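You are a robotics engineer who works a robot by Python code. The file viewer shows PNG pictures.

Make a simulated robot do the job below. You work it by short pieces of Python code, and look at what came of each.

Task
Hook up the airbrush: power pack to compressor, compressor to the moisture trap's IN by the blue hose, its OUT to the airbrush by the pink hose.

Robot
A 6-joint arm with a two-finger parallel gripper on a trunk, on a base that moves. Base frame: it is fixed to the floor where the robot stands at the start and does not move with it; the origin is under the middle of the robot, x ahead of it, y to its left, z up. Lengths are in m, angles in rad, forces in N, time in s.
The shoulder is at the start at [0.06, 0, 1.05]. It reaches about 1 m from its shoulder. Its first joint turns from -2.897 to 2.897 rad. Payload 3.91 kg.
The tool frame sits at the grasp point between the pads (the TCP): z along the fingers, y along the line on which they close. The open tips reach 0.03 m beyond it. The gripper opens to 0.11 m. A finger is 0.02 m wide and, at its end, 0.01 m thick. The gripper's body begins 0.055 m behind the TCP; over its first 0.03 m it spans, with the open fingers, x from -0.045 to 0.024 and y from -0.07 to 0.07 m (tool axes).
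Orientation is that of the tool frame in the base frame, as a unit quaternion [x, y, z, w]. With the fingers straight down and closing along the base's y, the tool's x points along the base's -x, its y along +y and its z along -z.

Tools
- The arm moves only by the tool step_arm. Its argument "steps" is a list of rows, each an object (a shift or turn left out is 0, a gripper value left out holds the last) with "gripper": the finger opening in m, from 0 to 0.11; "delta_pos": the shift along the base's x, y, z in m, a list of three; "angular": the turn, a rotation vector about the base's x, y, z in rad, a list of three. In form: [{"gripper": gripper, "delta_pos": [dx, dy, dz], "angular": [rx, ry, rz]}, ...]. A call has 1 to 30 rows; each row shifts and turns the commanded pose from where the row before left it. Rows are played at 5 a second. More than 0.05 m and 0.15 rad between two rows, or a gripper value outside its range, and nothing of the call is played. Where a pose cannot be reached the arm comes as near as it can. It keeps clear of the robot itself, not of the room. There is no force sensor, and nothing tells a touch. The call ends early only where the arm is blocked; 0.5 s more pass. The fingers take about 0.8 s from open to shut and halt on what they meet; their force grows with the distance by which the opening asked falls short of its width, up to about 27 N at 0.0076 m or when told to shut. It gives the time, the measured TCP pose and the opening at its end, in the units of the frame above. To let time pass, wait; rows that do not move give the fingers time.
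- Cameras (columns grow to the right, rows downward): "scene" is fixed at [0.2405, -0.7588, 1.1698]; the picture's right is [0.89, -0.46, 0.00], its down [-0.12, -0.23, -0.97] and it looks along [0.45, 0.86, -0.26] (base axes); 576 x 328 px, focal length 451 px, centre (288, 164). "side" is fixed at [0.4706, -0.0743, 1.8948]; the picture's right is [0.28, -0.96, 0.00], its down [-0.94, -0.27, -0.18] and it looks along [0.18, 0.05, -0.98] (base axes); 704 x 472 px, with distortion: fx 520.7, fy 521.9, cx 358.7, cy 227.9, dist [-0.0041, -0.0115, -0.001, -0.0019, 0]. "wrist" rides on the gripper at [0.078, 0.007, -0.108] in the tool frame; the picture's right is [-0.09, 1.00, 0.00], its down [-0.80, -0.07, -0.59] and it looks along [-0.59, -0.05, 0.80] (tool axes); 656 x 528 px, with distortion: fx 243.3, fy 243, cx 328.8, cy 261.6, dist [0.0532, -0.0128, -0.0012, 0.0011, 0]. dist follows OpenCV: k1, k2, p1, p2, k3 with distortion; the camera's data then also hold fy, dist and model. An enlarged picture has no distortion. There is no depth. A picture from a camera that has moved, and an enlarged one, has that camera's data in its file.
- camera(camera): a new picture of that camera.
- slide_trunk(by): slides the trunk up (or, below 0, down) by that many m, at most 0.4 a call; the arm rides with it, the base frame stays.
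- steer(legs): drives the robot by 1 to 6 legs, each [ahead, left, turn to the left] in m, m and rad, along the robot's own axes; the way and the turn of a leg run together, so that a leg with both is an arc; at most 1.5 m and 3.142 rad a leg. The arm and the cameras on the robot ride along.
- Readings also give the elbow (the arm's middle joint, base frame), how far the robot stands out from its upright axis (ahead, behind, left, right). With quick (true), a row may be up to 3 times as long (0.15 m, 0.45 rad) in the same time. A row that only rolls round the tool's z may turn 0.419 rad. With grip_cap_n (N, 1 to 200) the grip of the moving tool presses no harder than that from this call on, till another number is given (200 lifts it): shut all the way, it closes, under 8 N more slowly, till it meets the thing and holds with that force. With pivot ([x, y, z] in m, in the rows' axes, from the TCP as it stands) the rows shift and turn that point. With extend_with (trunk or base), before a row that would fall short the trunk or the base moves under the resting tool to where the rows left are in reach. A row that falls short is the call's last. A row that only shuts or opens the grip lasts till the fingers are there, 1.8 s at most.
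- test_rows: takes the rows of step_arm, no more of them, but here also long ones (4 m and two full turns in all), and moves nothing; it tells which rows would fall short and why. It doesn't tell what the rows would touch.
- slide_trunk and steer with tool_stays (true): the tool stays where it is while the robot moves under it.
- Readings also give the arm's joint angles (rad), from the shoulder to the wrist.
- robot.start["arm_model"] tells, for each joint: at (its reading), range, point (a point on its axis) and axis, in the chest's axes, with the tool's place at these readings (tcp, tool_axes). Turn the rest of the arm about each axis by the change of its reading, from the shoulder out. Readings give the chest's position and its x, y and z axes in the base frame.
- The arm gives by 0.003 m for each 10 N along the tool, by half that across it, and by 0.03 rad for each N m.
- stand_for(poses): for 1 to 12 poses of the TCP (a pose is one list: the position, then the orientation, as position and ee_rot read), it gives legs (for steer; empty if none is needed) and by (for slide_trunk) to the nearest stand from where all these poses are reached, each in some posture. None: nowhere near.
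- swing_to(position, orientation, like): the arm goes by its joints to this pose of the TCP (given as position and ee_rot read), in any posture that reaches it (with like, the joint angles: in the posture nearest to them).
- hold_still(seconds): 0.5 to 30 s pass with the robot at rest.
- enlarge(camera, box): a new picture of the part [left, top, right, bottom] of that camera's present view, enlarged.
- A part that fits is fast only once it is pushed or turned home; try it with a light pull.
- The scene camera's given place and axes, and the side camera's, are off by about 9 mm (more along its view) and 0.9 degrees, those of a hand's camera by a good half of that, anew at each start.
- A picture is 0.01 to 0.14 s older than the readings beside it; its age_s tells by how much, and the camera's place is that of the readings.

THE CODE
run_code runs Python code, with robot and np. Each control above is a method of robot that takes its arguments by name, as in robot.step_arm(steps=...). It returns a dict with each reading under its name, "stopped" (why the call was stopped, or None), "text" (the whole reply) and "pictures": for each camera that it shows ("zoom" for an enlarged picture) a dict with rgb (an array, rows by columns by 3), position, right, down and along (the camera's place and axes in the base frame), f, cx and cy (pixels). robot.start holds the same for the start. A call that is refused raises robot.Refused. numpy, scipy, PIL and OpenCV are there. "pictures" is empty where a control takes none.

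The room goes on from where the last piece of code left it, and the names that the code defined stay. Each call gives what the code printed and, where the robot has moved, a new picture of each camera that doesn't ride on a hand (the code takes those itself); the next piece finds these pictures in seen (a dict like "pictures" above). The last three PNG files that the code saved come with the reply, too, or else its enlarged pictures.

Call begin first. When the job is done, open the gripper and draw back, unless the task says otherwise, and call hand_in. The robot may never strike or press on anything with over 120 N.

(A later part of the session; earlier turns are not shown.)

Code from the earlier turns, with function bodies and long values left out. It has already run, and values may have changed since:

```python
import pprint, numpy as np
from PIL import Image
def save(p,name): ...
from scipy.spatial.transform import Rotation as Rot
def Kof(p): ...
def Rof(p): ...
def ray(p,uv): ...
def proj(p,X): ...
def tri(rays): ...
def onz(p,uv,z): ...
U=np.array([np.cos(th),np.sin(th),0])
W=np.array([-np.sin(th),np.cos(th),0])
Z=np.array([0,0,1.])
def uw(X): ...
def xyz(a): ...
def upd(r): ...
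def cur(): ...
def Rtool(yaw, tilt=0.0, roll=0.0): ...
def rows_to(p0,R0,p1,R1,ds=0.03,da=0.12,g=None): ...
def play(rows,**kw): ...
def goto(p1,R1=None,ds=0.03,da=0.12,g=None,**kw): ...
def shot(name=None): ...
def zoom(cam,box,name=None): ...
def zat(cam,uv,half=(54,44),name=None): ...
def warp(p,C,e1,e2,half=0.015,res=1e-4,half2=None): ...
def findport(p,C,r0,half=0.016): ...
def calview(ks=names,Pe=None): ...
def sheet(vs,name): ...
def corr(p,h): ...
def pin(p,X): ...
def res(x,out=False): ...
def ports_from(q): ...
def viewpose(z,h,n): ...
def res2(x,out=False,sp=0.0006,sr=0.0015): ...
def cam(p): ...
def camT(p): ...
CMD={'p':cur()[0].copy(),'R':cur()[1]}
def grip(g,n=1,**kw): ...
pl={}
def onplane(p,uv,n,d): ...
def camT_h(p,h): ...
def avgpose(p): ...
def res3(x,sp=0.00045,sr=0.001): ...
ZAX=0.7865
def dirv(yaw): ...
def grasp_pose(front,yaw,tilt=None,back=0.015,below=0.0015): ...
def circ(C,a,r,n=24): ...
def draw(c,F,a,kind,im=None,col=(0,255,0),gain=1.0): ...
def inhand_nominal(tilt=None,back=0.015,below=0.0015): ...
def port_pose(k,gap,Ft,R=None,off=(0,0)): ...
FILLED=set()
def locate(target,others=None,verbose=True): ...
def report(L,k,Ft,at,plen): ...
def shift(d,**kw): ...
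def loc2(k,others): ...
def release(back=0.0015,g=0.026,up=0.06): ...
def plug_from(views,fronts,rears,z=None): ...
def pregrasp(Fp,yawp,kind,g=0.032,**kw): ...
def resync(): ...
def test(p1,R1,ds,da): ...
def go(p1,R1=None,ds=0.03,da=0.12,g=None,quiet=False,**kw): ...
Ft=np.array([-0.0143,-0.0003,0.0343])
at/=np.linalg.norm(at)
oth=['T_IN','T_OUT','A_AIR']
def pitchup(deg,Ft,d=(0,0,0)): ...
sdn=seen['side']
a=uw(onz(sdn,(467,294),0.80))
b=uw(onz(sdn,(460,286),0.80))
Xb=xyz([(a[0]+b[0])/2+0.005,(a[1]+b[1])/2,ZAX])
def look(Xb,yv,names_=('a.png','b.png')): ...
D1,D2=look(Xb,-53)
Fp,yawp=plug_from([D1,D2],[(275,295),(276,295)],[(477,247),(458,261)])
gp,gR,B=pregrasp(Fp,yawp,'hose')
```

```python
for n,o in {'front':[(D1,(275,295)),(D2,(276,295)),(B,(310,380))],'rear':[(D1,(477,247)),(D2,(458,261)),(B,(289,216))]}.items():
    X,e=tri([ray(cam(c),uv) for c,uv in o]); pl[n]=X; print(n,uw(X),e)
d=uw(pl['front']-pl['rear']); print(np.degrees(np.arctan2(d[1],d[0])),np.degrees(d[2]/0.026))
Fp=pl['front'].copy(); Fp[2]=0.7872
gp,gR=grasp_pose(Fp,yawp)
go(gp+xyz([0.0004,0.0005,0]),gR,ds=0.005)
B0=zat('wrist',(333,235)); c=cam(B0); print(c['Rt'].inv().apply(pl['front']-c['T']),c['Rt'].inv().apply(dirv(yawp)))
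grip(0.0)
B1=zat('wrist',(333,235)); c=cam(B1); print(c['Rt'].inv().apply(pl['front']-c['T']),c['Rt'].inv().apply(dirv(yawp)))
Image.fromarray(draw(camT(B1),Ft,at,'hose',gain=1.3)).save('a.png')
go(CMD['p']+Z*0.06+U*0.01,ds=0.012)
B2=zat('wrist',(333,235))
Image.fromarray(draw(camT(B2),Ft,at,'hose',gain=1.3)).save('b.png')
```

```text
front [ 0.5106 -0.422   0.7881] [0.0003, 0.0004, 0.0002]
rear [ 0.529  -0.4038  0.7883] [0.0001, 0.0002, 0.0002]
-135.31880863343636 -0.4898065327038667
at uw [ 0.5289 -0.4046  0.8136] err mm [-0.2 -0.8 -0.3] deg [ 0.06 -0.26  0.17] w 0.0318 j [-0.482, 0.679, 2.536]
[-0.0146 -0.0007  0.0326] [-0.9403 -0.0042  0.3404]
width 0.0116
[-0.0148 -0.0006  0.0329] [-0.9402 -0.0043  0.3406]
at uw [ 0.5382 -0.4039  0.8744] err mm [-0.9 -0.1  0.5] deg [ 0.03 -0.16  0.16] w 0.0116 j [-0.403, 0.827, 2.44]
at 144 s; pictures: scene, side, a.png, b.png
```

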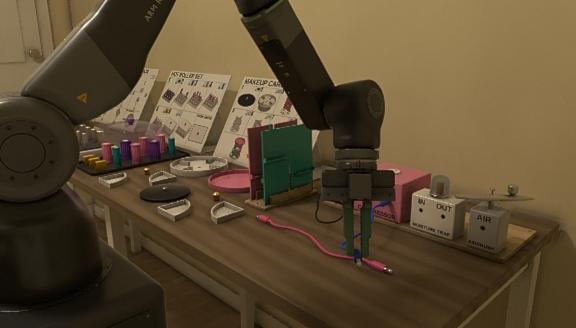

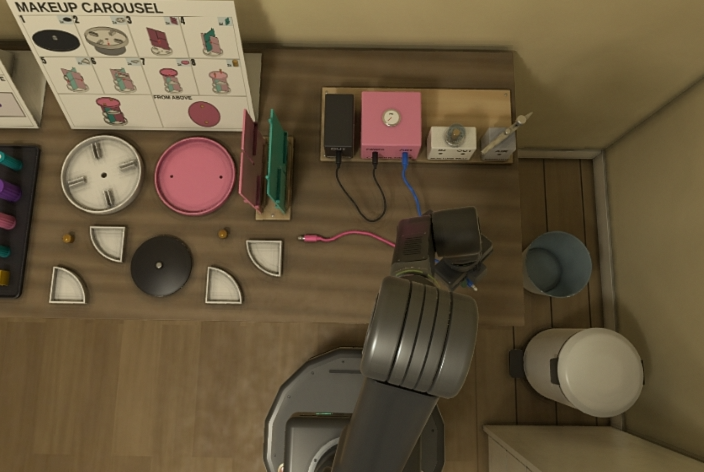

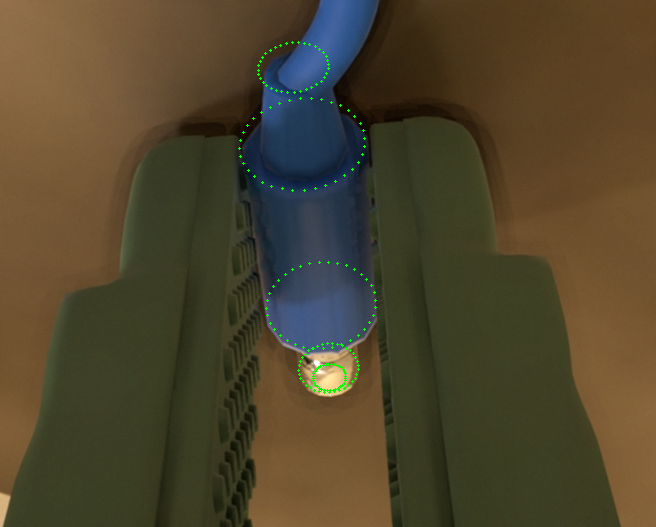

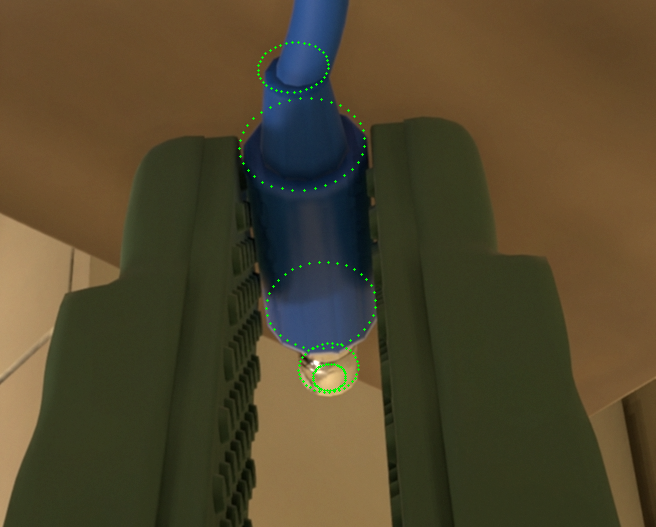

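```python
Ft=np.array([-0.0146,-0.0003,0.0336])
go(xyz([0.60,-0.425,0.893]),Rtool(-90,20),ds=0.012,da=0.07)
go(xyz([0.665,-0.41,0.89]),Rtool(-45,20),ds=0.012,da=0.07)
p,R=port_pose('T_IN',0.06,Ft)
go(p+Z*0.008,R,ds=0.01,da=0.07)
p,R=port_pose('T_IN',0.03,Ft)
go(p,R,ds=0.01)
L=locate('T_IN'); e,ab=report(L,'T_IN',Ft,at,0.014)
shift([-0.007-e[0],-e[1],-e[2]],ds=0.006)
L=locate('T_IN'); e,ab=report(L,'T_IN',Ft,at,0.014)
Image.fromarray(draw(camT(L['z']),Ft,at,'hose',gain=1.3)).save('a.png')
save(L['full'],'b.png')
zat('scene',(390,220),half=(72,41),name='c.png');
```

```text
at uw [ 0.5992 -0.4265  0.8931] err mm [-0.8 -1.5  0.1] deg [ 0.08 -0.28 -0.09] w 0.0116 j [-0.6, 0.625, 1.826]
at uw [ 0.6644 -0.412   0.8899] err mm [-0.6 -2.  -0.1] deg [ 0.32 -0.18  0.15] w 0.0116 j [-0.452, 0.405, 0.941]
at uw [ 0.7145 -0.3646  0.8687] err mm [-0.7 -1.2 -1.2] deg [ 0.27 -0.02 -0.02] w 0.0116 j [0.175, 0.461, -0.363]
at uw [ 0.7463 -0.3658  0.8621] err mm [ 1.  -2.5  0.2] deg [ 0.27 -0.02 -0.02] w 0.0116 j [0.154, 0.497, -0.332]
    T_IN [-0.   -0.66  0.65] 1.13 4.0 0.72 True
    T_OUT [-0.   -0.75  0.52] 0.92 4.0 2.61 False
    A_AIR [-0.   -0.48  0.47] 0.98 4.03 0.62 True
    shift [-0.3   0.61 -0.38] cost 2.4
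tip-port mm [-15.78  -1.87  -1.05] front [-29.78  -1.79  -1.03] axis yaw,pitch [-0.32 -0.11]
at uw [ 0.7535 -0.3623  0.8615] err mm [-0.5 -0.9 -1.5] deg [ 0.29 -0.03 -0.13] w 0.0116 j [0.147, 0.511, -0.318]
    T_IN [-0.    0.67  0.47] 1.03 4.05 0.64 True
    T_OUT [0.   0.81 0.57] 0.98 4.07 0.65 True
    A_AIR [-0.   1.1  0.8] 1.08 4.02 0.64 True
    shift [-0.32 -0.6  -0.24] cost 3.4
tip-port mm [-7.64 -0.32 -0.8 ] front [-21.64  -0.25  -0.76] axis yaw,pitch [-0.3  -0.17]
at 155 s; pictures: scene, side, a.png, b.png, c.png
```

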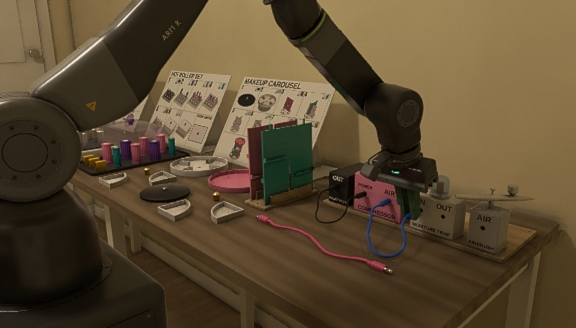

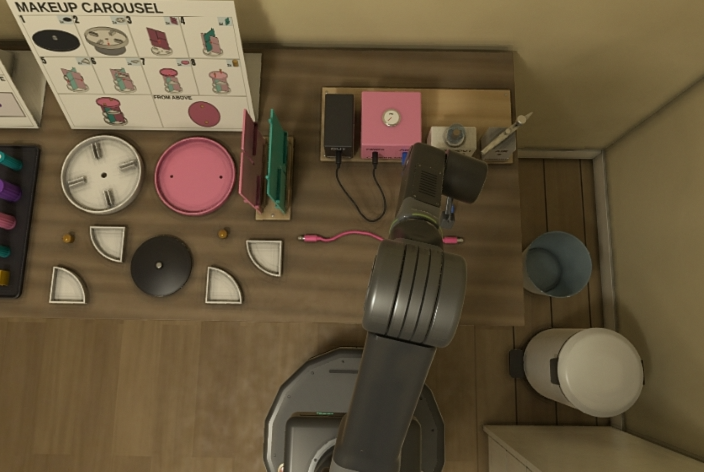

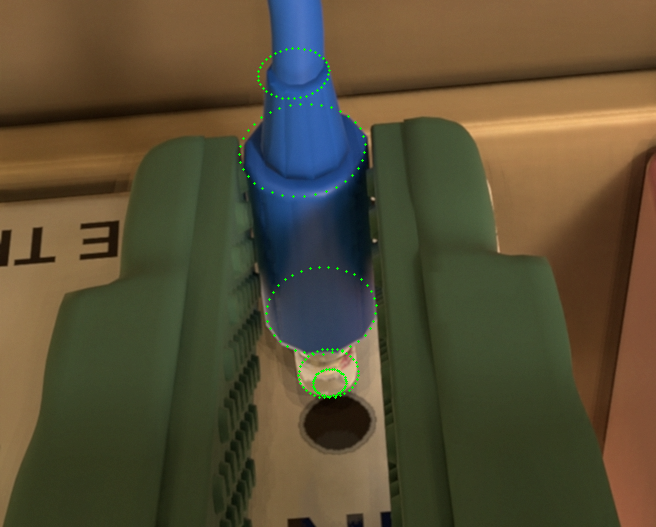

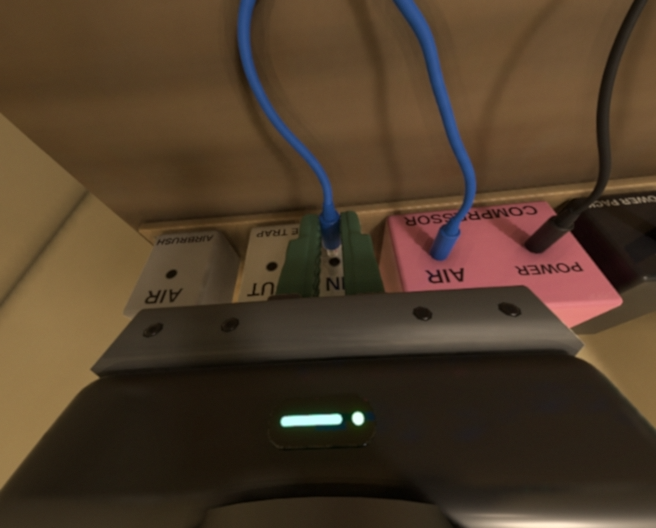

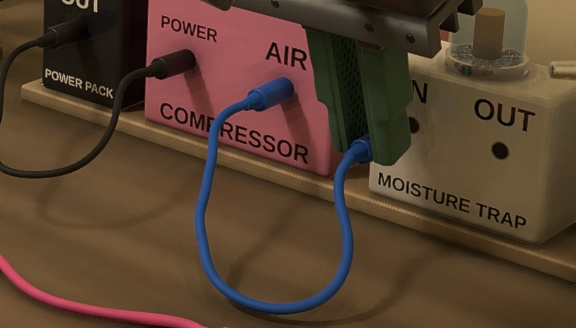

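```python
Ft=np.array([-0.0146,-0.0004,0.0336]); at=np.array([-0.939,-0.016,0.344]); at/=np.linalg.norm(at)
oth=['T_OUT','A_AIR']
shift([0.003,0.0006,0.0007],ds=0.002)
L=loc2('T_IN',oth); e,ab=report(L,'T_IN',Ft,at,0.014)
Image.fromarray(draw(camT(L['z']),Ft,at,'hose',gain=1.3)).save('b.png')
shift([0.001,-e[1]*0.7,-e[2]*0.7],ds=0.002)
for d in (0.006,0.004,0.004):
    shift([d,0,0],ds=0.0015)
    L=loc2('T_IN',oth); e,ab=report(L,'T_IN',Ft,at,0.014)
Image.fromarray(draw(camT(L['z']),Ft,at,'hose',gain=1.3)).save('a.png')
```

```text
at uw [ 0.7566 -0.3629  0.8612] err mm [-0.4 -2.1 -2.5] deg [ 0.29 -0.03 -0.13] w 0.0116 j [0.143, 0.518, -0.312]
    used ['T_OUT', 'A_AIR'] shift [ 0.48 -0.37  0.48] cost 2.0
tip-port mm [-4.33  0.05  0.32] front [-18.33   0.31   0.36] axis yaw,pitch [-1.07 -0.15]
at uw [ 0.7579 -0.3622  0.8631] err mm [-0.1 -1.4 -0.4] deg [ 0.29 -0.03 -0.13] w 0.0116 j [0.141, 0.52, -0.309]
at uw [ 0.7645 -0.3632  0.8635] err mm [ 0.5 -2.4  0. ] deg [ 0.19  0.1  -0.15] w 0.0116 j [0.133, 0.532, -0.297]
    used ['T_OUT', 'A_AIR'] shift [-0.26  0.45 -0.12] cost 1.1
tip-port mm [ 2.69 -0.02  0.47] front [-11.31   0.25   0.53] axis yaw,pitch [-1.07 -0.23]
at uw [ 0.7666 -0.3629  0.8618] err mm [-1.5 -2.1 -1.7] deg [0.4  0.3  0.12] w 0.0116 j [0.14, 0.545, -0.305]
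    used ['T_OUT', 'A_AIR'] shift [-0.51 -0.37  0.44] cost 2.4
tip-port mm [ 4.86 -0.06  0.23] front [-9.14  0.17  0.33] axis yaw,pitch [-0.93 -0.41]
at uw [ 0.7687 -0.3633  0.8624] err mm [-3.3 -2.5 -1.1] deg [ 0.31  0.31 -0.01] w 0.0116 j [0.133, 0.553, -0.297]
    used ['T_OUT', 'A_AIR'] shift [-0.08 -0.11  0.05] cost 0.6
tip-port mm [ 7.85 -0.01  0.37] front [-6.15  0.21  0.52] axis yaw,pitch [-0.91 -0.61]
at 160 s; pictures: scene, side, b.png, a.png
```

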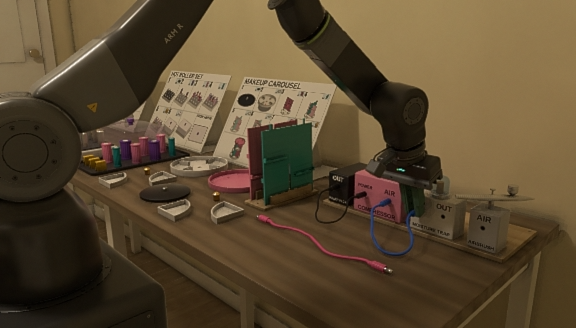

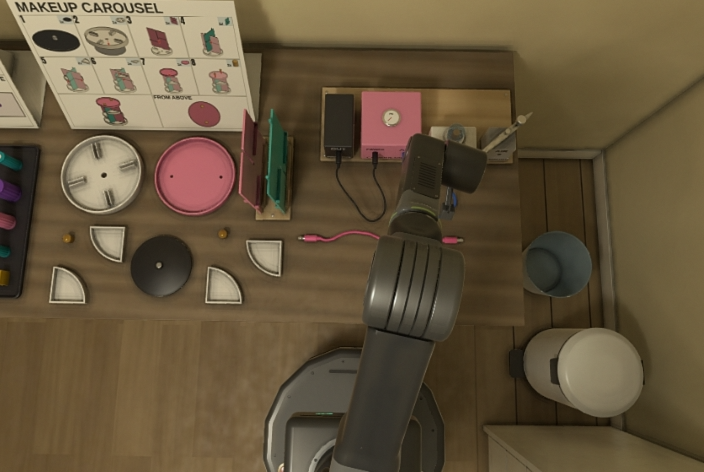

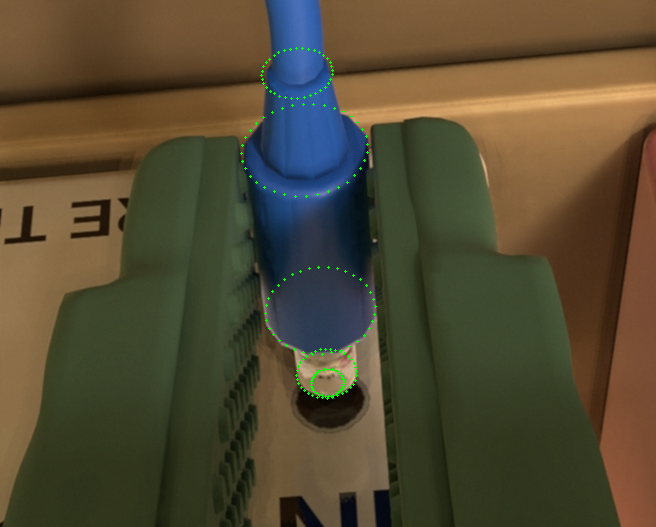

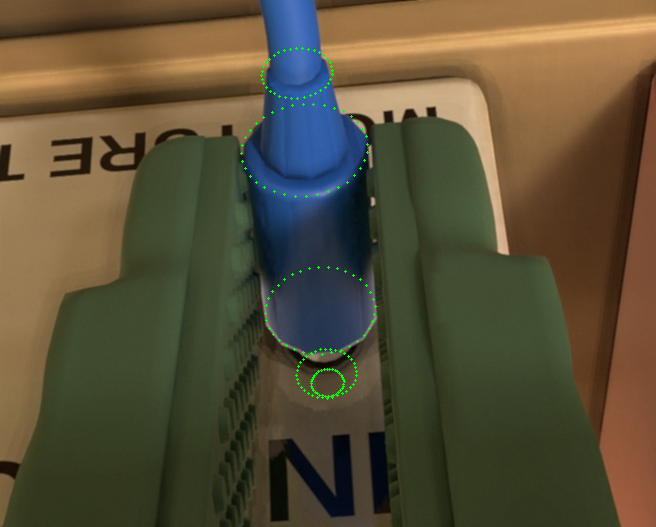

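```python
pitchup(0.5,Ft,(0.004,0,0))
L=loc2('T_IN',oth); e,ab=report(L,'T_IN',Ft,at,0.014)
for d in (0.003,0.003,0.002):
    shift([d,0,0],ds=0.0015)
    L=loc2('T_IN',oth); e,ab=report(L,'T_IN',Ft,at,0.014)
Image.fromarray(draw(camT(L['z']),Ft,at,'hose',gain=1.3)).save('a.png')
```

```text
at uw [ 0.7711 -0.3628  0.862 ] err mm [-4.7 -2.1 -1.2] deg [ 0.28  0.47 -0.13] w 0.0116 j [0.134, 0.548, -0.297]
    used ['T_OUT', 'A_AIR'] shift [0.23 0.03 0.25] cost 0.4
tip-port mm [10.17 -0.09  0.38] front [-3.83  0.17  0.43] axis yaw,pitch [-1.09 -0.21]
at uw [ 0.7752 -0.3628  0.8617] err mm [-3.6 -2.1 -1.5] deg [0.15 0.6  0.08] w 0.0116 j [0.134, 0.555, -0.3]
    used ['T_OUT', 'A_AIR'] shift [ 0.46 -0.38  0.57] cost 2.2
tip-port mm [13.87 -0.03  0.49] front [-0.12  0.16  0.53] axis yaw,pitch [-0.78 -0.16]
at uw [ 0.7754 -0.3627  0.8619] err mm [-6.4 -2.  -1.3] deg [0.06 0.96 0.18] w 0.0116 j [0.129, 0.564, -0.295]
    used ['T_OUT', 'A_AIR'] shift [-0.   -0.27  0.13] cost 0.5
tip-port mm [14.24 -0.16  0.19] front [0.24 0.04 0.31] axis yaw,pitch [-0.81 -0.5 ]
at uw [ 0.7755 -0.3628  0.862 ] err mm [-8.3 -2.1 -1.2] deg [0.17 0.94 0.2 ] w 0.0116 j [0.126, 0.569, -0.291]
    used ['T_OUT', 'A_AIR'] shift [-0.18 -0.43  0.48] cost 1.5
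tip-port mm [14.08 -0.11  0.34] front [0.08 0.07 0.49] axis yaw,pitch [-0.73 -0.62]
at 162 s; pictures: scene, side, a.png
```

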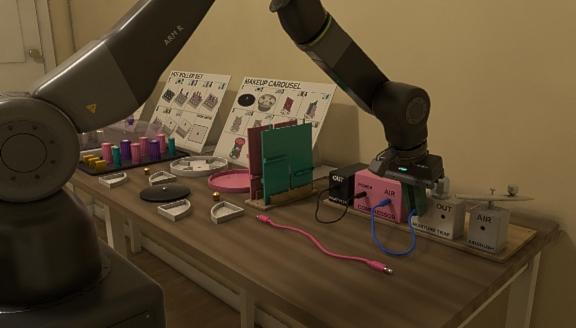

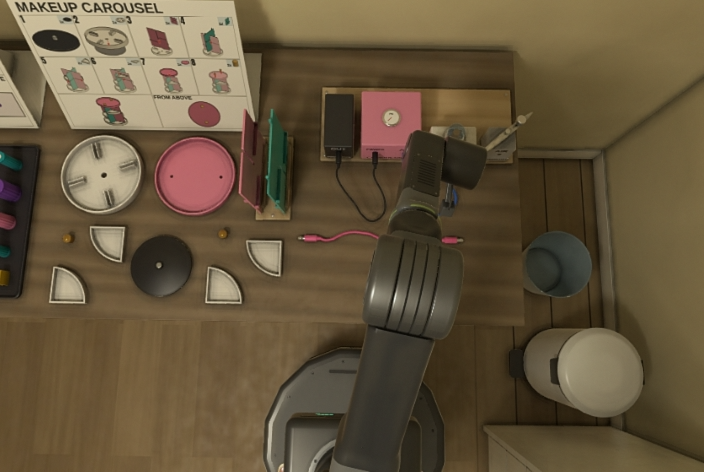

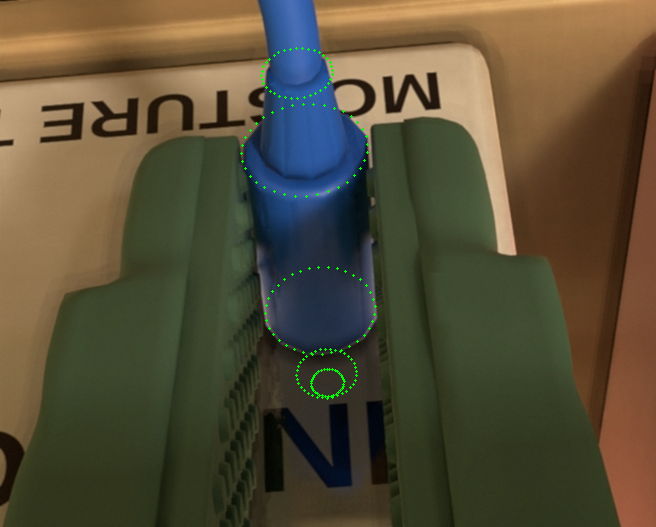

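```python
for d in (-0.008,-0.003,0.007):
    shift([d,0,0],ds=0.002)
    L=loc2('T_IN',oth); e,ab=report(L,'T_IN',Ft,at,0.014)
release(back=0.003)
FILLED.add('T_IN')
go(xyz([0.66,-0.22,0.93]),Rtool(0,3),g=0.04)
zat('scene',(400,215),half=(72,41),name='c.png')
a=uw(onz(seen['side'],(311,238),0.80)); print(a)
Xb=xyz([a[0]+0.005,a[1]+0.004,ZAX])
go(Xb*[1,1,0]+U*0.025-W*0.035+Z*0.885,Rtool(0,3),da=0.1)
V=shot(); D1=zat('wrist',proj(cam(V),Xb)[0],name='a.png')
go(Xb*[1,1,0]-U*0.025-W*0.01+Z*0.865,Rtool(0,5),da=0.05,ds=0.02)
V=shot(); D2=zat('wrist',proj(cam(V),Xb)[0],name='b.png')
```

```text
at uw [ 0.7752 -0.3628  0.8616] err mm [-0.6 -2.1 -1.6] deg [0.21 0.35 0.22] w 0.0116 j [0.134, 0.55, -0.3]
    used ['T_OUT', 'A_AIR'] shift [-0.03 -0.24  0.44] cost 1.3
tip-port mm [14.01 -0.1   0.41] front [0.01 0.07 0.4 ] axis yaw,pitch [-0.73  0.03]
at uw [ 0.775  -0.3626  0.8614] err mm [ 2.2 -1.9 -1.8] deg [ 0.2   0.01 -0.01] w 0.0116 j [0.134, 0.538, -0.3]
    used ['T_OUT', 'A_AIR'] shift [ 0.21 -0.28  0.24] cost 0.6
tip-port mm [14.12 -0.12  0.51] front [0.12 0.11 0.4 ] axis yaw,pitch [-0.91  0.44]
at uw [ 0.7753 -0.3626  0.8619] err mm [-4.5 -1.9 -1.3] deg [0.14 0.72 0.19] w 0.0116 j [0.126, 0.559, -0.291]
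    used ['T_OUT', 'A_AIR'] shift [-0.28  0.08 -0.08] cost 0.4
tip-port mm [14.25 -0.21  0.26] front [0.25 0.01 0.34] axis yaw,pitch [-0.91 -0.32]
at uw [ 0.7752 -0.3626  0.8617] err mm [-1.5 -1.9 -1.5] deg [ 0.15  0.47 -0.02] w 0.0116 j [0.127, 0.55, -0.291]
width 0.026
at uw [ 0.7684 -0.3603  0.8861] err mm [ 0.4  0.5 -0.6] deg [0.45 0.32 0.15] w 0.026 j [0.14, 0.576, -0.3]
at uw [ 0.7538 -0.3592  0.9207] err mm [ 0.7  1.6 -1. ] deg [0.44 0.2  0.15] w 0.026 j [0.134, 0.613, -0.297]
at uw [ 0.659  -0.2185  0.9304] err mm [-1.   1.5  0.4] deg [0.3  0.07 0.01] w 0.0398 j [0.003, 0.827, 0.065]
[ 0.616  -0.0925  0.8   ]
at uw [ 0.6455 -0.1234  0.8848] err mm [-0.5  0.  -0.2] deg [0.29 0.07 0.12] w 0.0398 j [-0.01, 0.702, 0.272]
at uw [ 0.596  -0.0978  0.8641] err mm [ 0.   0.7 -0.9] deg [0.26 0.11 0.14] w 0.0398 j [-0.052, 0.52, 0.4]
at 173 s; pictures: scene, side, c.png, a.png, b.png
```

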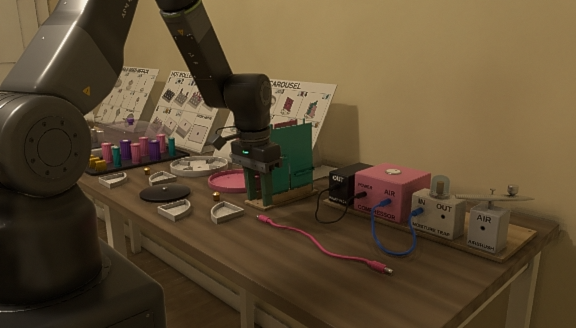

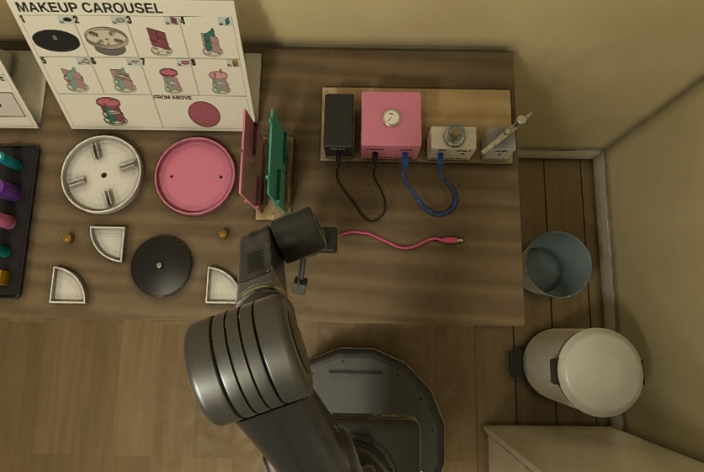

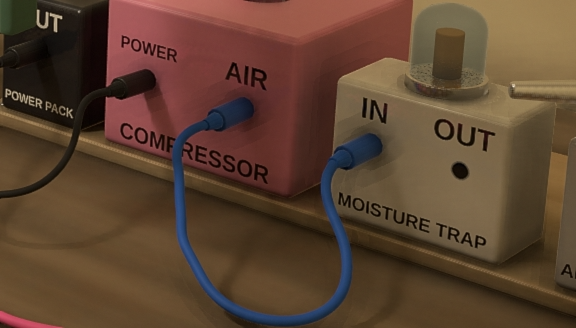

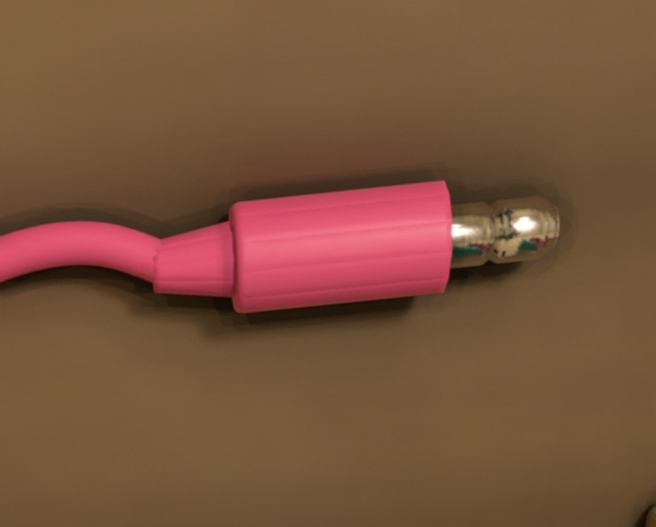

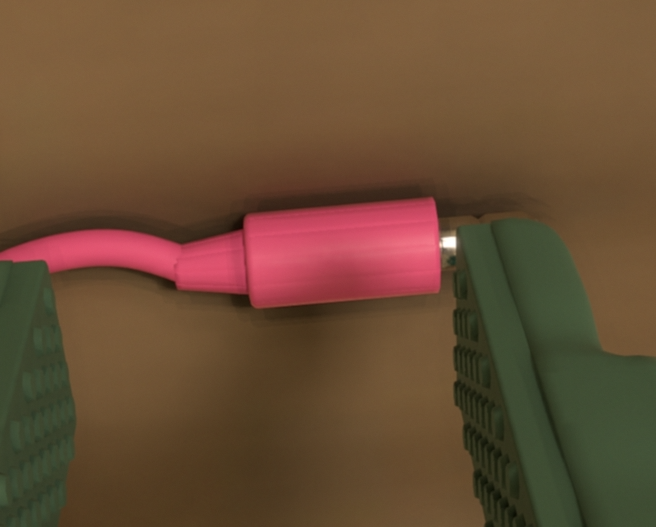

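```python
Fp,yawp=plug_from([D1,D2],[(444,237),(437,245)],[(235,258),(248,261)],z=0.787)
go(xyz([0.60,-0.145,0.885]),Rtool(0,5))
go(xyz([0.61,-0.135,0.885]),Rtool(90,18),da=0.1)
gp,gR,B=pregrasp(Fp,yawp,'hose')
zat('scene',(265,185),half=(90,52),name='b.png');
```

```text
front tri [ 0.6197 -0.074   0.7855] [0.0002, 0.0002]
rear tri [ 0.6199 -0.1003  0.7853] [0.0002, 0.0002]
[ 0.6192 -0.0746  0.787 ] len 0.0261 yaw 90.3
[ 0.619  -0.0739  0.787 ] len 0.0261 yaw 90.1
at uw [ 0.6005 -0.144   0.8841] err mm [ 0.5  1.  -0.9] deg [0.27 0.22 0.26] w 0.0398 j [-0.026, 0.565, 0.269]
at uw [ 0.6101 -0.1364  0.8838] err mm [ 0.1 -1.4 -1.2] deg [-0.31  0.31  0.03] w 0.0398 j [0.445, 0.782, -1.782]
every row is in reach
at uw [ 0.6188 -0.1013  0.8624] err mm [-0.4 -1.8 -1.3] deg [-0.01  0.12  0.11] w 0.0317 j [0.517, 0.75, -1.796]
at uw [ 0.6199 -0.1     0.8204] err mm [ 0.7 -0.5 -1.3] deg [-0.01  0.12  0.11] w 0.0317 j [0.564, 0.684, -1.861]
T err [ 1.0868 -0.2635 -1.6306] [-0.0326  0.0467 -0.0118]
[-0.162, 0.923, 0.0, 1.56, 0.564, 0.684, -1.861]
at 180 s; pictures: scene, side, a.png, b.png
```

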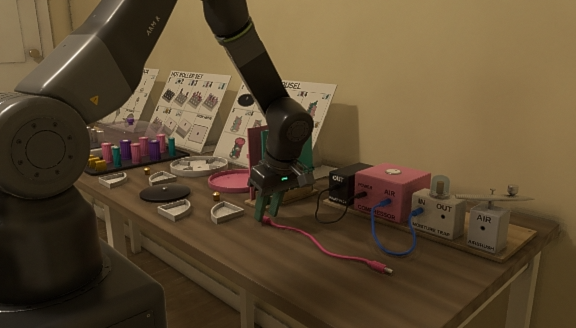

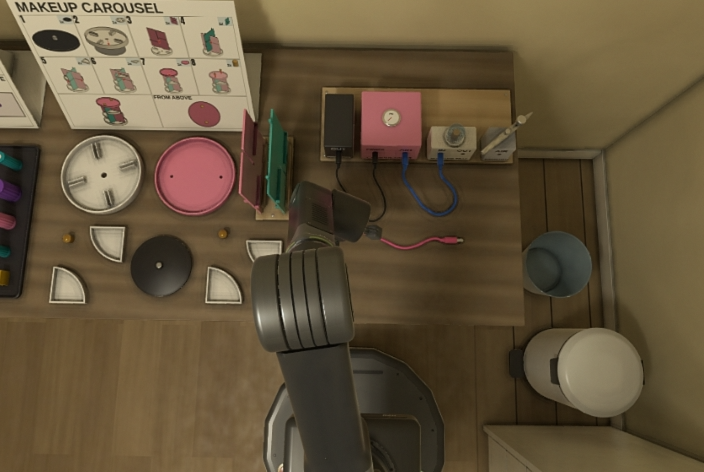

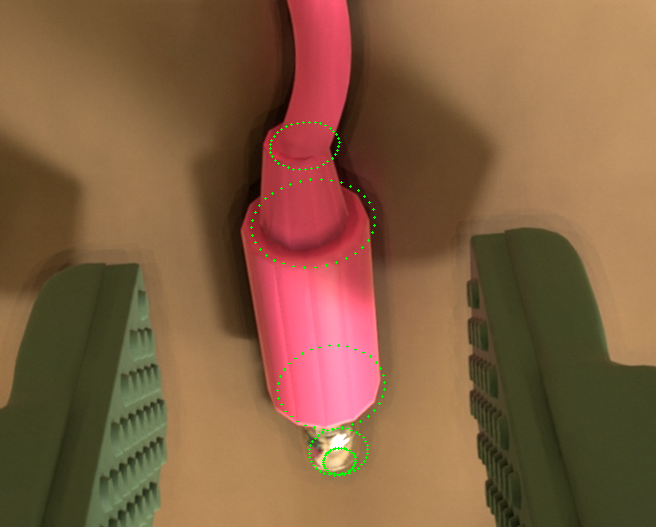

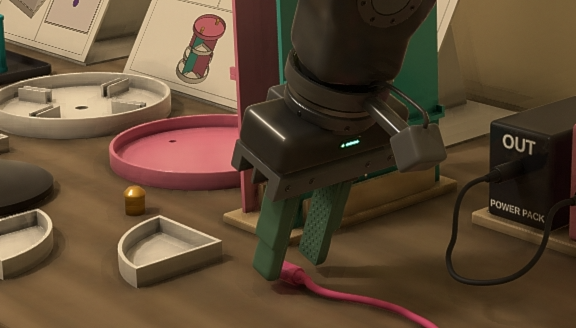

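```python
go(gp+xyz([-0.0003,0.0,0.0009]),gR,ds=0.005)
B0=zat('wrist',(333,235)); c=cam(B0); print(c['Rt'].inv().apply(Fp-c['T']),c['Rt'].inv().apply(dirv(yawp)))
grip(0.0)
B1=zat('wrist',(333,235)); c=cam(B1); print(c['Rt'].inv().apply(Fp-c['T']),c['Rt'].inv().apply(dirv(yawp)))
Ft=np.array([-0.0146,-0.0003,0.0336]); at=np.array([-0.939,-0.004,0.344]); at/=np.linalg.norm(at)
Image.fromarray(draw(camT(B1),Ft,at,'hose',gain=1.0)).save('a.png')
go(CMD['p']+Z*0.075-W*0.02-U*0.005,ds=0.012)
go(xyz([0.60,-0.20,0.99]),Rtool(80,20),ds=0.012)
B2=zat('wrist',(333,235))
Image.fromarray(draw(camT(B2),Ft,at,'hose',gain=1.0)).save('b.png')
```

```text
at uw [ 0.6191 -0.0993  0.8141] err mm [ 0.2  0.2 -0.5] deg [-0.01  0.15 -0.04] w 0.0317 j [0.572, 0.674, -1.869]
[-0.0151  0.0004  0.033 ] [-0.9396  0.0025  0.3422]
width 0.0118
[-0.0152 -0.0003  0.0331] [-0.9398  0.0023  0.3418]
at uw [ 0.6144 -0.1195  0.8901] err mm [0.6 0.  0.5] deg [ 0.01  0.31 -0.02] w 0.0118 j [0.49, 0.805, -1.794]
at uw [ 0.598  -0.1997  0.9894] err mm [-2.   0.3 -0.6] deg [0.03 0.25 0.16] w 0.0118 j [0.421, 0.988, -1.677]
at 186 s; pictures: scene, side, a.png, b.png
```

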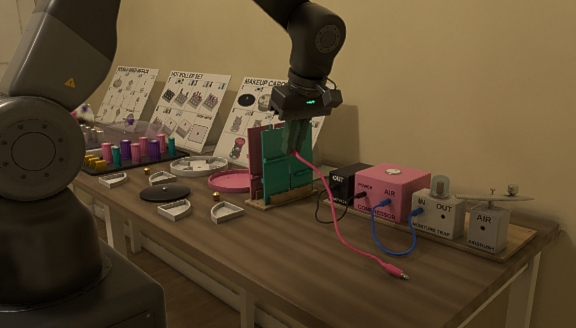

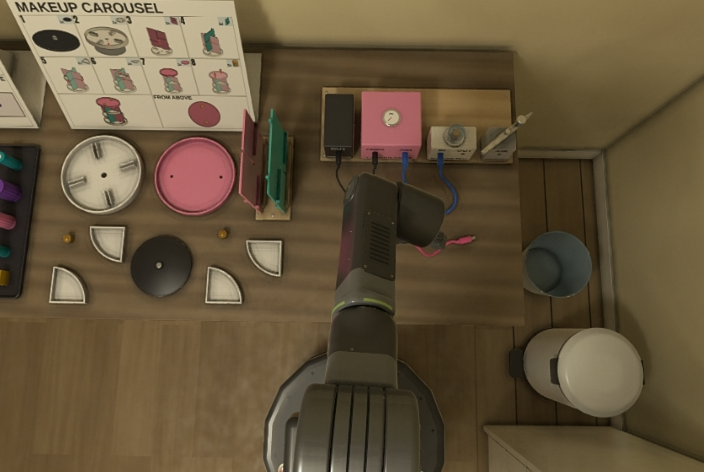

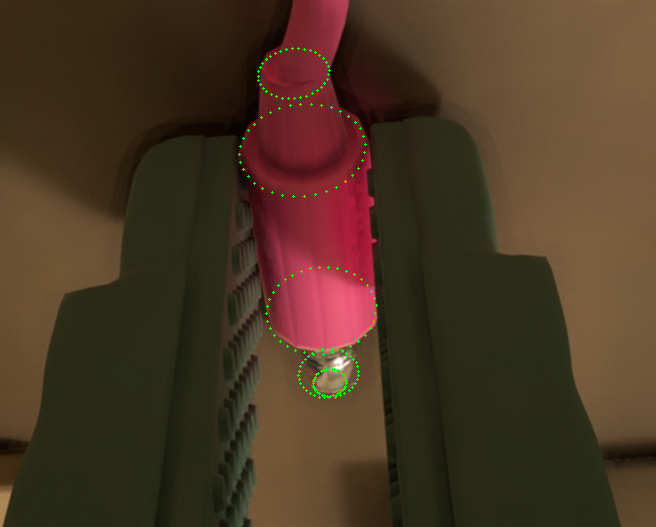

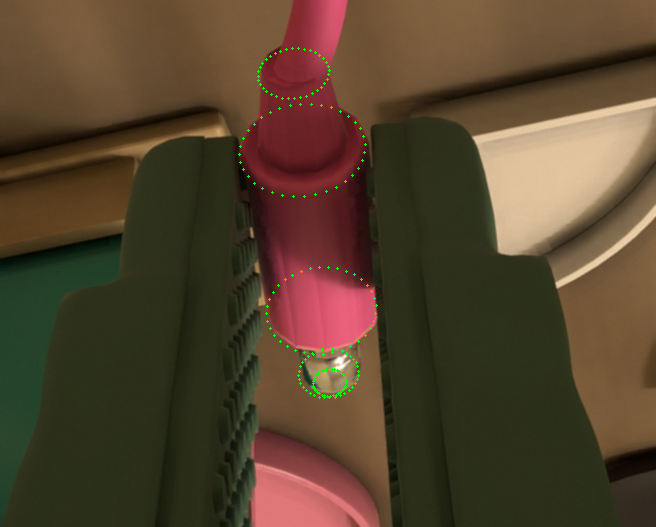

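```python
go(xyz([0.60,-0.23,1.06]),Rtool(75,20),ds=0.01)
zoom('scene',[250,60,530,320],'a.png')
go(xyz([0.63,-0.33,1.07]),Rtool(40,20),ds=0.01,da=0.05)
zoom('scene',[250,60,530,320],'b.png')
go(xyz([0.65,-0.39,1.07]),Rtool(15,20),ds=0.01,da=0.05)
upd(robot.hold_still(seconds=1.5));
```

```text
at uw [ 0.6    -0.2307  1.0595] err mm [-0.  -0.7 -0.5] deg [0.35 0.2  0.31] w 0.0118 j [0.384, 1.152, -1.578]
at uw [ 0.6292 -0.329   1.069 ] err mm [-0.8  1.  -1. ] deg [0.17 0.22 0.33] w 0.0118 j [0.339, 1.038, -1.131]
at uw [ 0.6505 -0.3901  1.0695] err mm [ 0.5 -0.1 -0.5] deg [ 0.49 -0.06  0.18] w 0.0118 j [0.251, 0.937, -0.723]
at 197 s; pictures: scene, side, a.png, b.png
```

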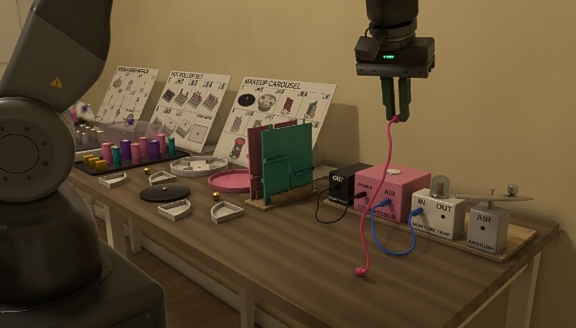

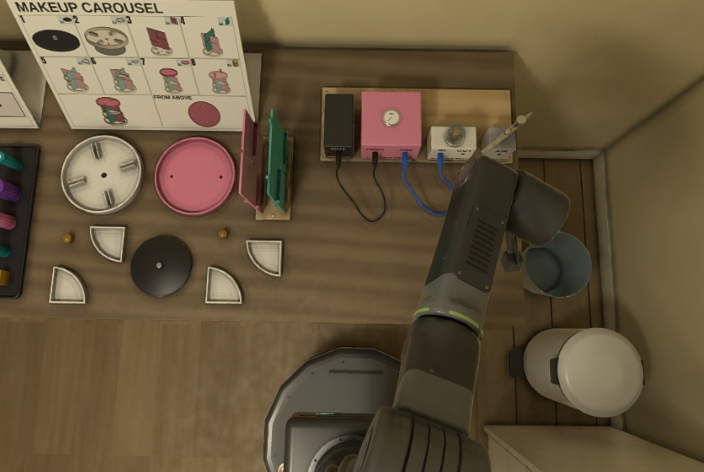

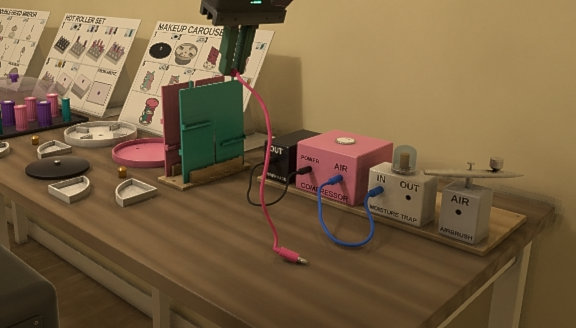

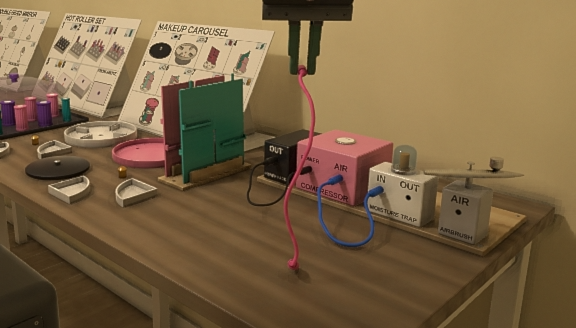

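```python
V=shot('a.png')
zs=zat('scene',(362,265),half=(48,27),name='b.png')
print(uw(onz(seen['scene'],(361,272),0.805)))
print(proj(cam(V),onz(seen['scene'],(361,272),0.805)+xyz([0.007,0,-0.013])))
```

```text
[ 0.573  -0.3882  0.805 ]
[[336.0306 -47.4967]]
at 197 s; pictures: a.png, b.png
```

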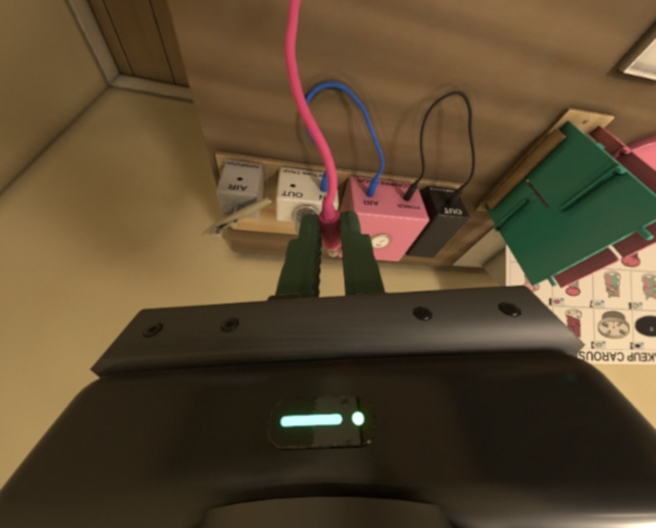

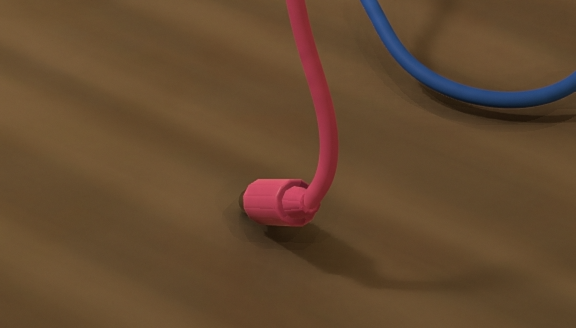

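```python
go(xyz([0.65,-0.39,1.12]),ds=0.01)
go(xyz([0.565,-0.475,1.12]),Rtool(15,20),ds=0.008)
upd(robot.hold_still(seconds=2))
zoom('scene',[250,60,530,320],'a.png')
go(xyz([0.61,-0.455,1.065]),Rtool(15,20),ds=0.006)
zoom('scene',[250,60,530,320],'b.png')
go(xyz([0.66,-0.435,1.02]),Rtool(12,20),ds=0.006)
```

```text
at uw [ 0.6506 -0.3896  1.1197] err mm [ 0.6  0.4 -0.3] deg [ 0.49 -0.06  0.18] w 0.0118 j [0.232, 1.058, -0.688]
at uw [ 0.5659 -0.4737  1.1198] err mm [ 0.9  1.3 -0.2] deg [0.13 0.28 0.25] w 0.0118 j [0.288, 1.11, -0.944]
at uw [ 0.6099 -0.4547  1.0645] err mm [-0.1  0.3 -0.5] deg [0.13 0.28 0.25] w 0.0118 j [0.288, 0.972, -0.894]
at uw [ 0.661  -0.4335  1.0206] err mm [1.  1.5 0.6] deg [0.17 0.42 0.35] w 0.0118 j [0.264, 0.862, -0.763]
at 210 s; pictures: scene, side, a.png, b.png
```

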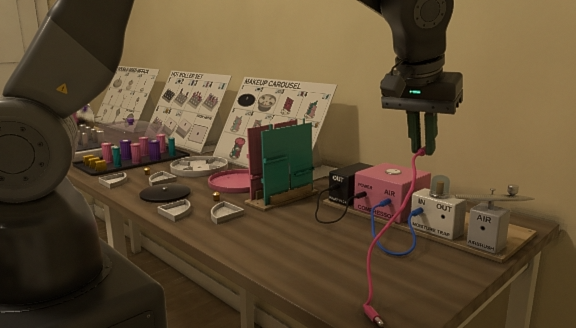

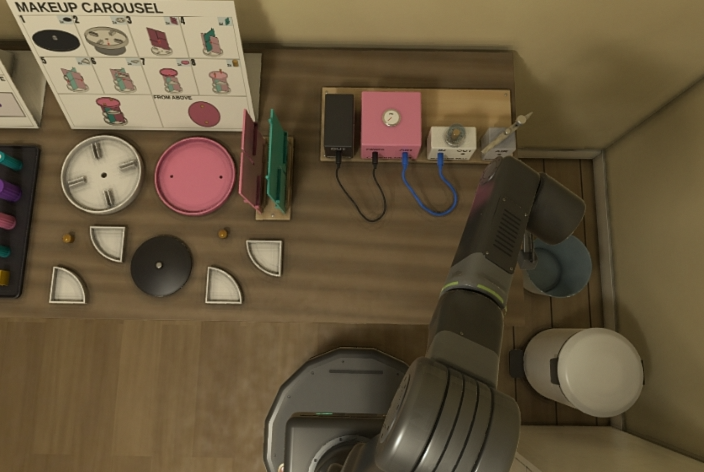

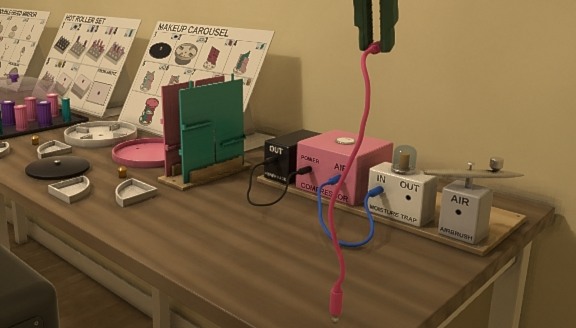

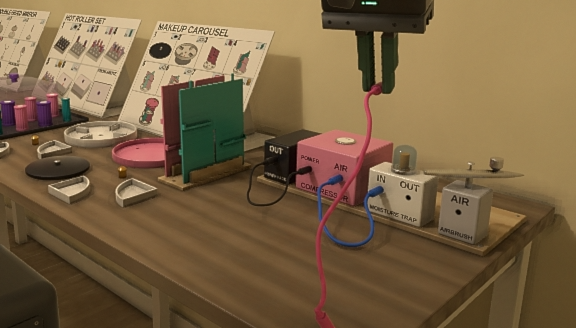

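```python
print(uw(onz(seen['scene'],(368,308),0.80)),uw(onz(seen['scene'],(381,325),0.80)))
go(xyz([0.70,-0.42,0.95]),Rtool(6,20),ds=0.008)
zoom('scene',[300,150,560,328],'c.png')
p,R=port_pose('T_OUT',0.045,Ft)
go(p+Z*0.02,R,ds=0.008,da=0.07)
p,R=port_pose('T_OUT',0.03,Ft)
go(p,R,ds=0.008)
L=locate('T_OUT'); e,ab=report(L,'T_OUT',Ft,at,0.014)
shift([-0.008-e[0],-e[1],-e[2]],ds=0.006)
L=locate('T_OUT'); e,ab=report(L,'T_OUT',Ft,at,0.014)
Image.fromarray(draw(camT(L['z']),Ft,at,'hose',gain=1.0)).save('a.png')
zat('scene',(440,205),half=(60,34),name='b.png');
```

```text
[ 0.5042 -0.4552  0.8   ] [ 0.4845 -0.4921  0.8   ]
at uw [ 0.7001 -0.4179  0.9487] err mm [ 0.1  2.1 -1.3] deg [ 0.15 -0.07  0.29] w 0.0118 j [0.239, 0.689, -0.607]
at uw [ 0.7304 -0.4103  0.8822] err mm [-0.1  1.   0.3] deg [-0.18 -0.1   0.49] w 0.0118 j [0.194, 0.559, -0.452]
at uw [ 0.7443 -0.4114  0.8616] err mm [-1.2 -0.2 -0.3] deg [-0.04 -0.    0.41] w 0.0118 j [0.194, 0.546, -0.445]
    T_OUT [-0.   -0.24 -0.33] 1.17 4.01 0.65 True
    A_AIR [ 0.   -0.28 -0.32] 1.03 4.07 0.67 True
    shift [0.09 0.21 0.24] cost 0.3
tip-port mm [-16.44   0.31  -0.67] front [-30.44   0.27  -0.65] axis yaw,pitch [ 0.15 -0.08]
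at uw [ 0.7536 -0.4096  0.8613] err mm [-0.4  1.9 -1.3] deg [-0.04 -0.    0.41] w 0.0118 j [0.185, 0.562, -0.433]
    T_OUT [ 0.    0.06 -0.35] 1.16 3.98 1.97 True
    A_AIR [-0.    0.17 -0.47] 1.04 4.04 0.63 True
    shift [-0.15 -0.04  0.43] cost 1.1
tip-port mm [-7.79  0.77  0.53] front [-21.79   0.75   0.56] axis yaw,pitch [ 0.05 -0.12]
at 217 s; pictures: scene, side, c.png, a.png, b.png
```

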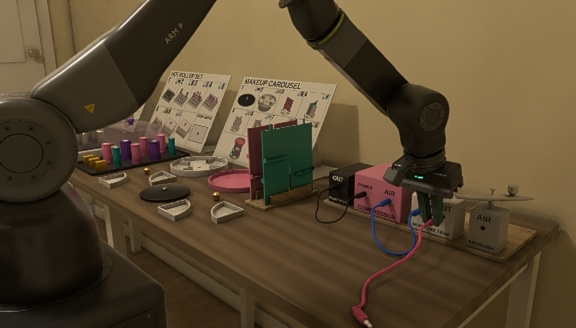

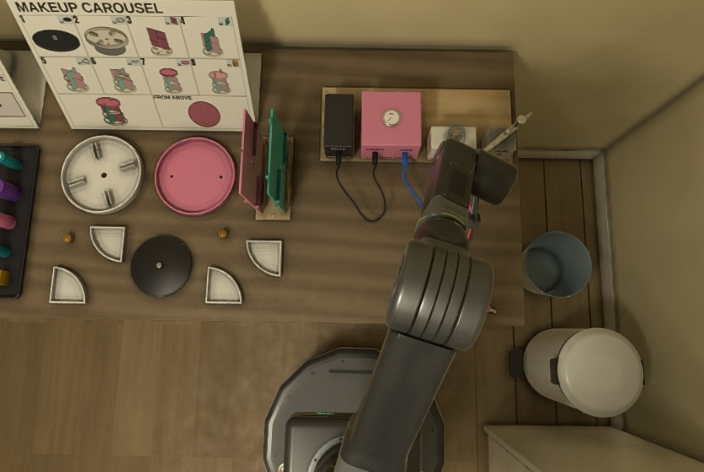

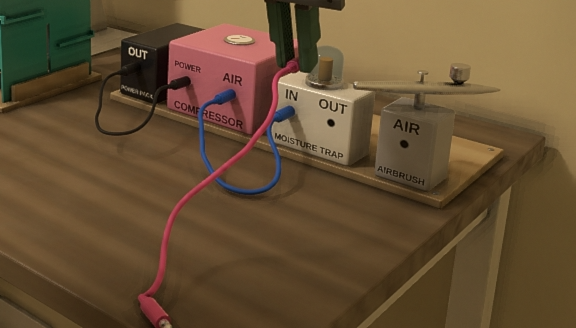

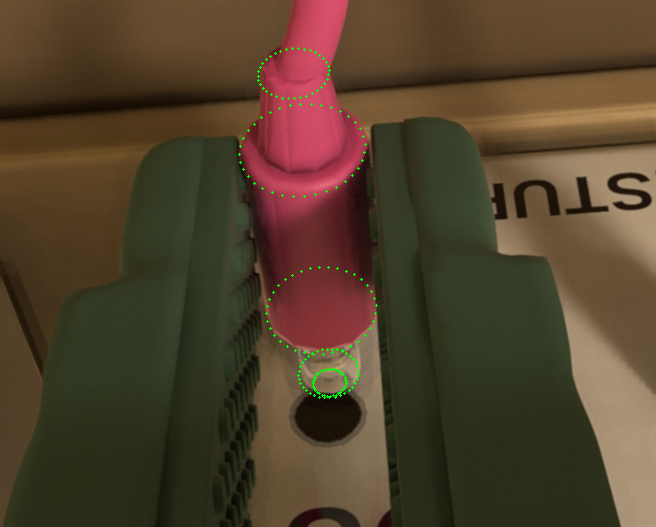

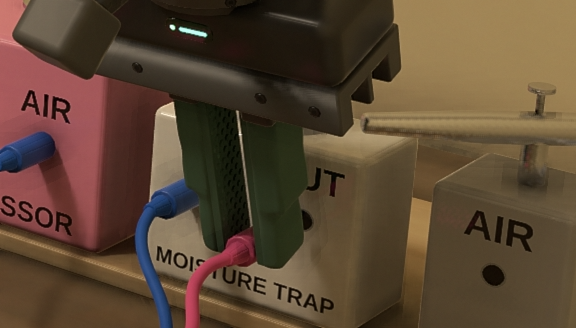

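```python
oth=['A_AIR']
shift([0.004,-0.0007,-0.0003],ds=0.002)
L=loc2('T_OUT',oth); e,ab=report(L,'T_OUT',Ft,at,0.014)
Image.fromarray(draw(camT(L['z']),Ft,at,'hose',gain=1.0)).save('b.png')
shift([0.001,-e[1]*0.6,-e[2]*0.6],ds=0.002)
for d in (0.006,0.004,0.004):
    shift([d,0,0],ds=0.0015)
    L=loc2('T_OUT',oth); e,ab=report(L,'T_OUT',Ft,at,0.014)
Image.fromarray(draw(camT(L['z']),Ft,at,'hose',gain=1.0)).save('a.png')
zat('scene',(448,205),half=(48,27),name='c.png');
```

```text
at uw [ 0.7563 -0.4118  0.8634] err mm [-1.7  0.3  1.1] deg [-0.04 -0.    0.41] w 0.0118 j [0.183, 0.569, -0.429]
    used ['A_AIR'] shift [ 0.31  0.7  -0.11] cost 1.9
tip-port mm [-4.63  0.36 -0.08] front [-18.63   0.33  -0.05] axis yaw,pitch [ 0.11 -0.11]
at uw [ 0.7586 -0.4116  0.8617] err mm [-0.3  0.7 -0.7] deg [-0.04 -0.    0.41] w 0.0118 j [0.182, 0.572, -0.429]
at uw [ 0.7655 -0.4122  0.8622] err mm [ 0.6  0.2 -0.2] deg [-0.04 -0.    0.41] w 0.0118 j [0.178, 0.581, -0.421]
    used ['A_AIR'] shift [-0.02  0.39 -0.34] cost 0.9
tip-port mm [ 3.23 -0.54 -0.48] front [-10.77  -0.56  -0.43] axis yaw,pitch [ 0.08 -0.19]
at uw [ 0.7664 -0.4115  0.8623] err mm [-2.5  0.8 -0.1] deg [0.2  0.19 0.56] w 0.0118 j [0.175, 0.593, -0.417]
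    used ['A_AIR'] shift [-0.05 -0.13  0.04] cost 0.1
tip-port mm [ 5.48 -0.3  -0.01] front [-8.52 -0.35  0.06] axis yaw,pitch [ 0.18 -0.29]
at uw [ 0.7705 -0.4107  0.8627] err mm [-2.4  1.7  0.3] deg [0.14 0.33 0.31] w 0.0118 j [0.171, 0.602, -0.412]
    used ['A_AIR'] shift [ 0.01 -0.22  0.19] cost 0.3
tip-port mm [ 9.06 -0.4   0.02] front [-4.94 -0.42  0.13] axis yaw,pitch [ 0.06 -0.45]
at 222 s; pictures: scene, side, b.png, a.png, c.png
```

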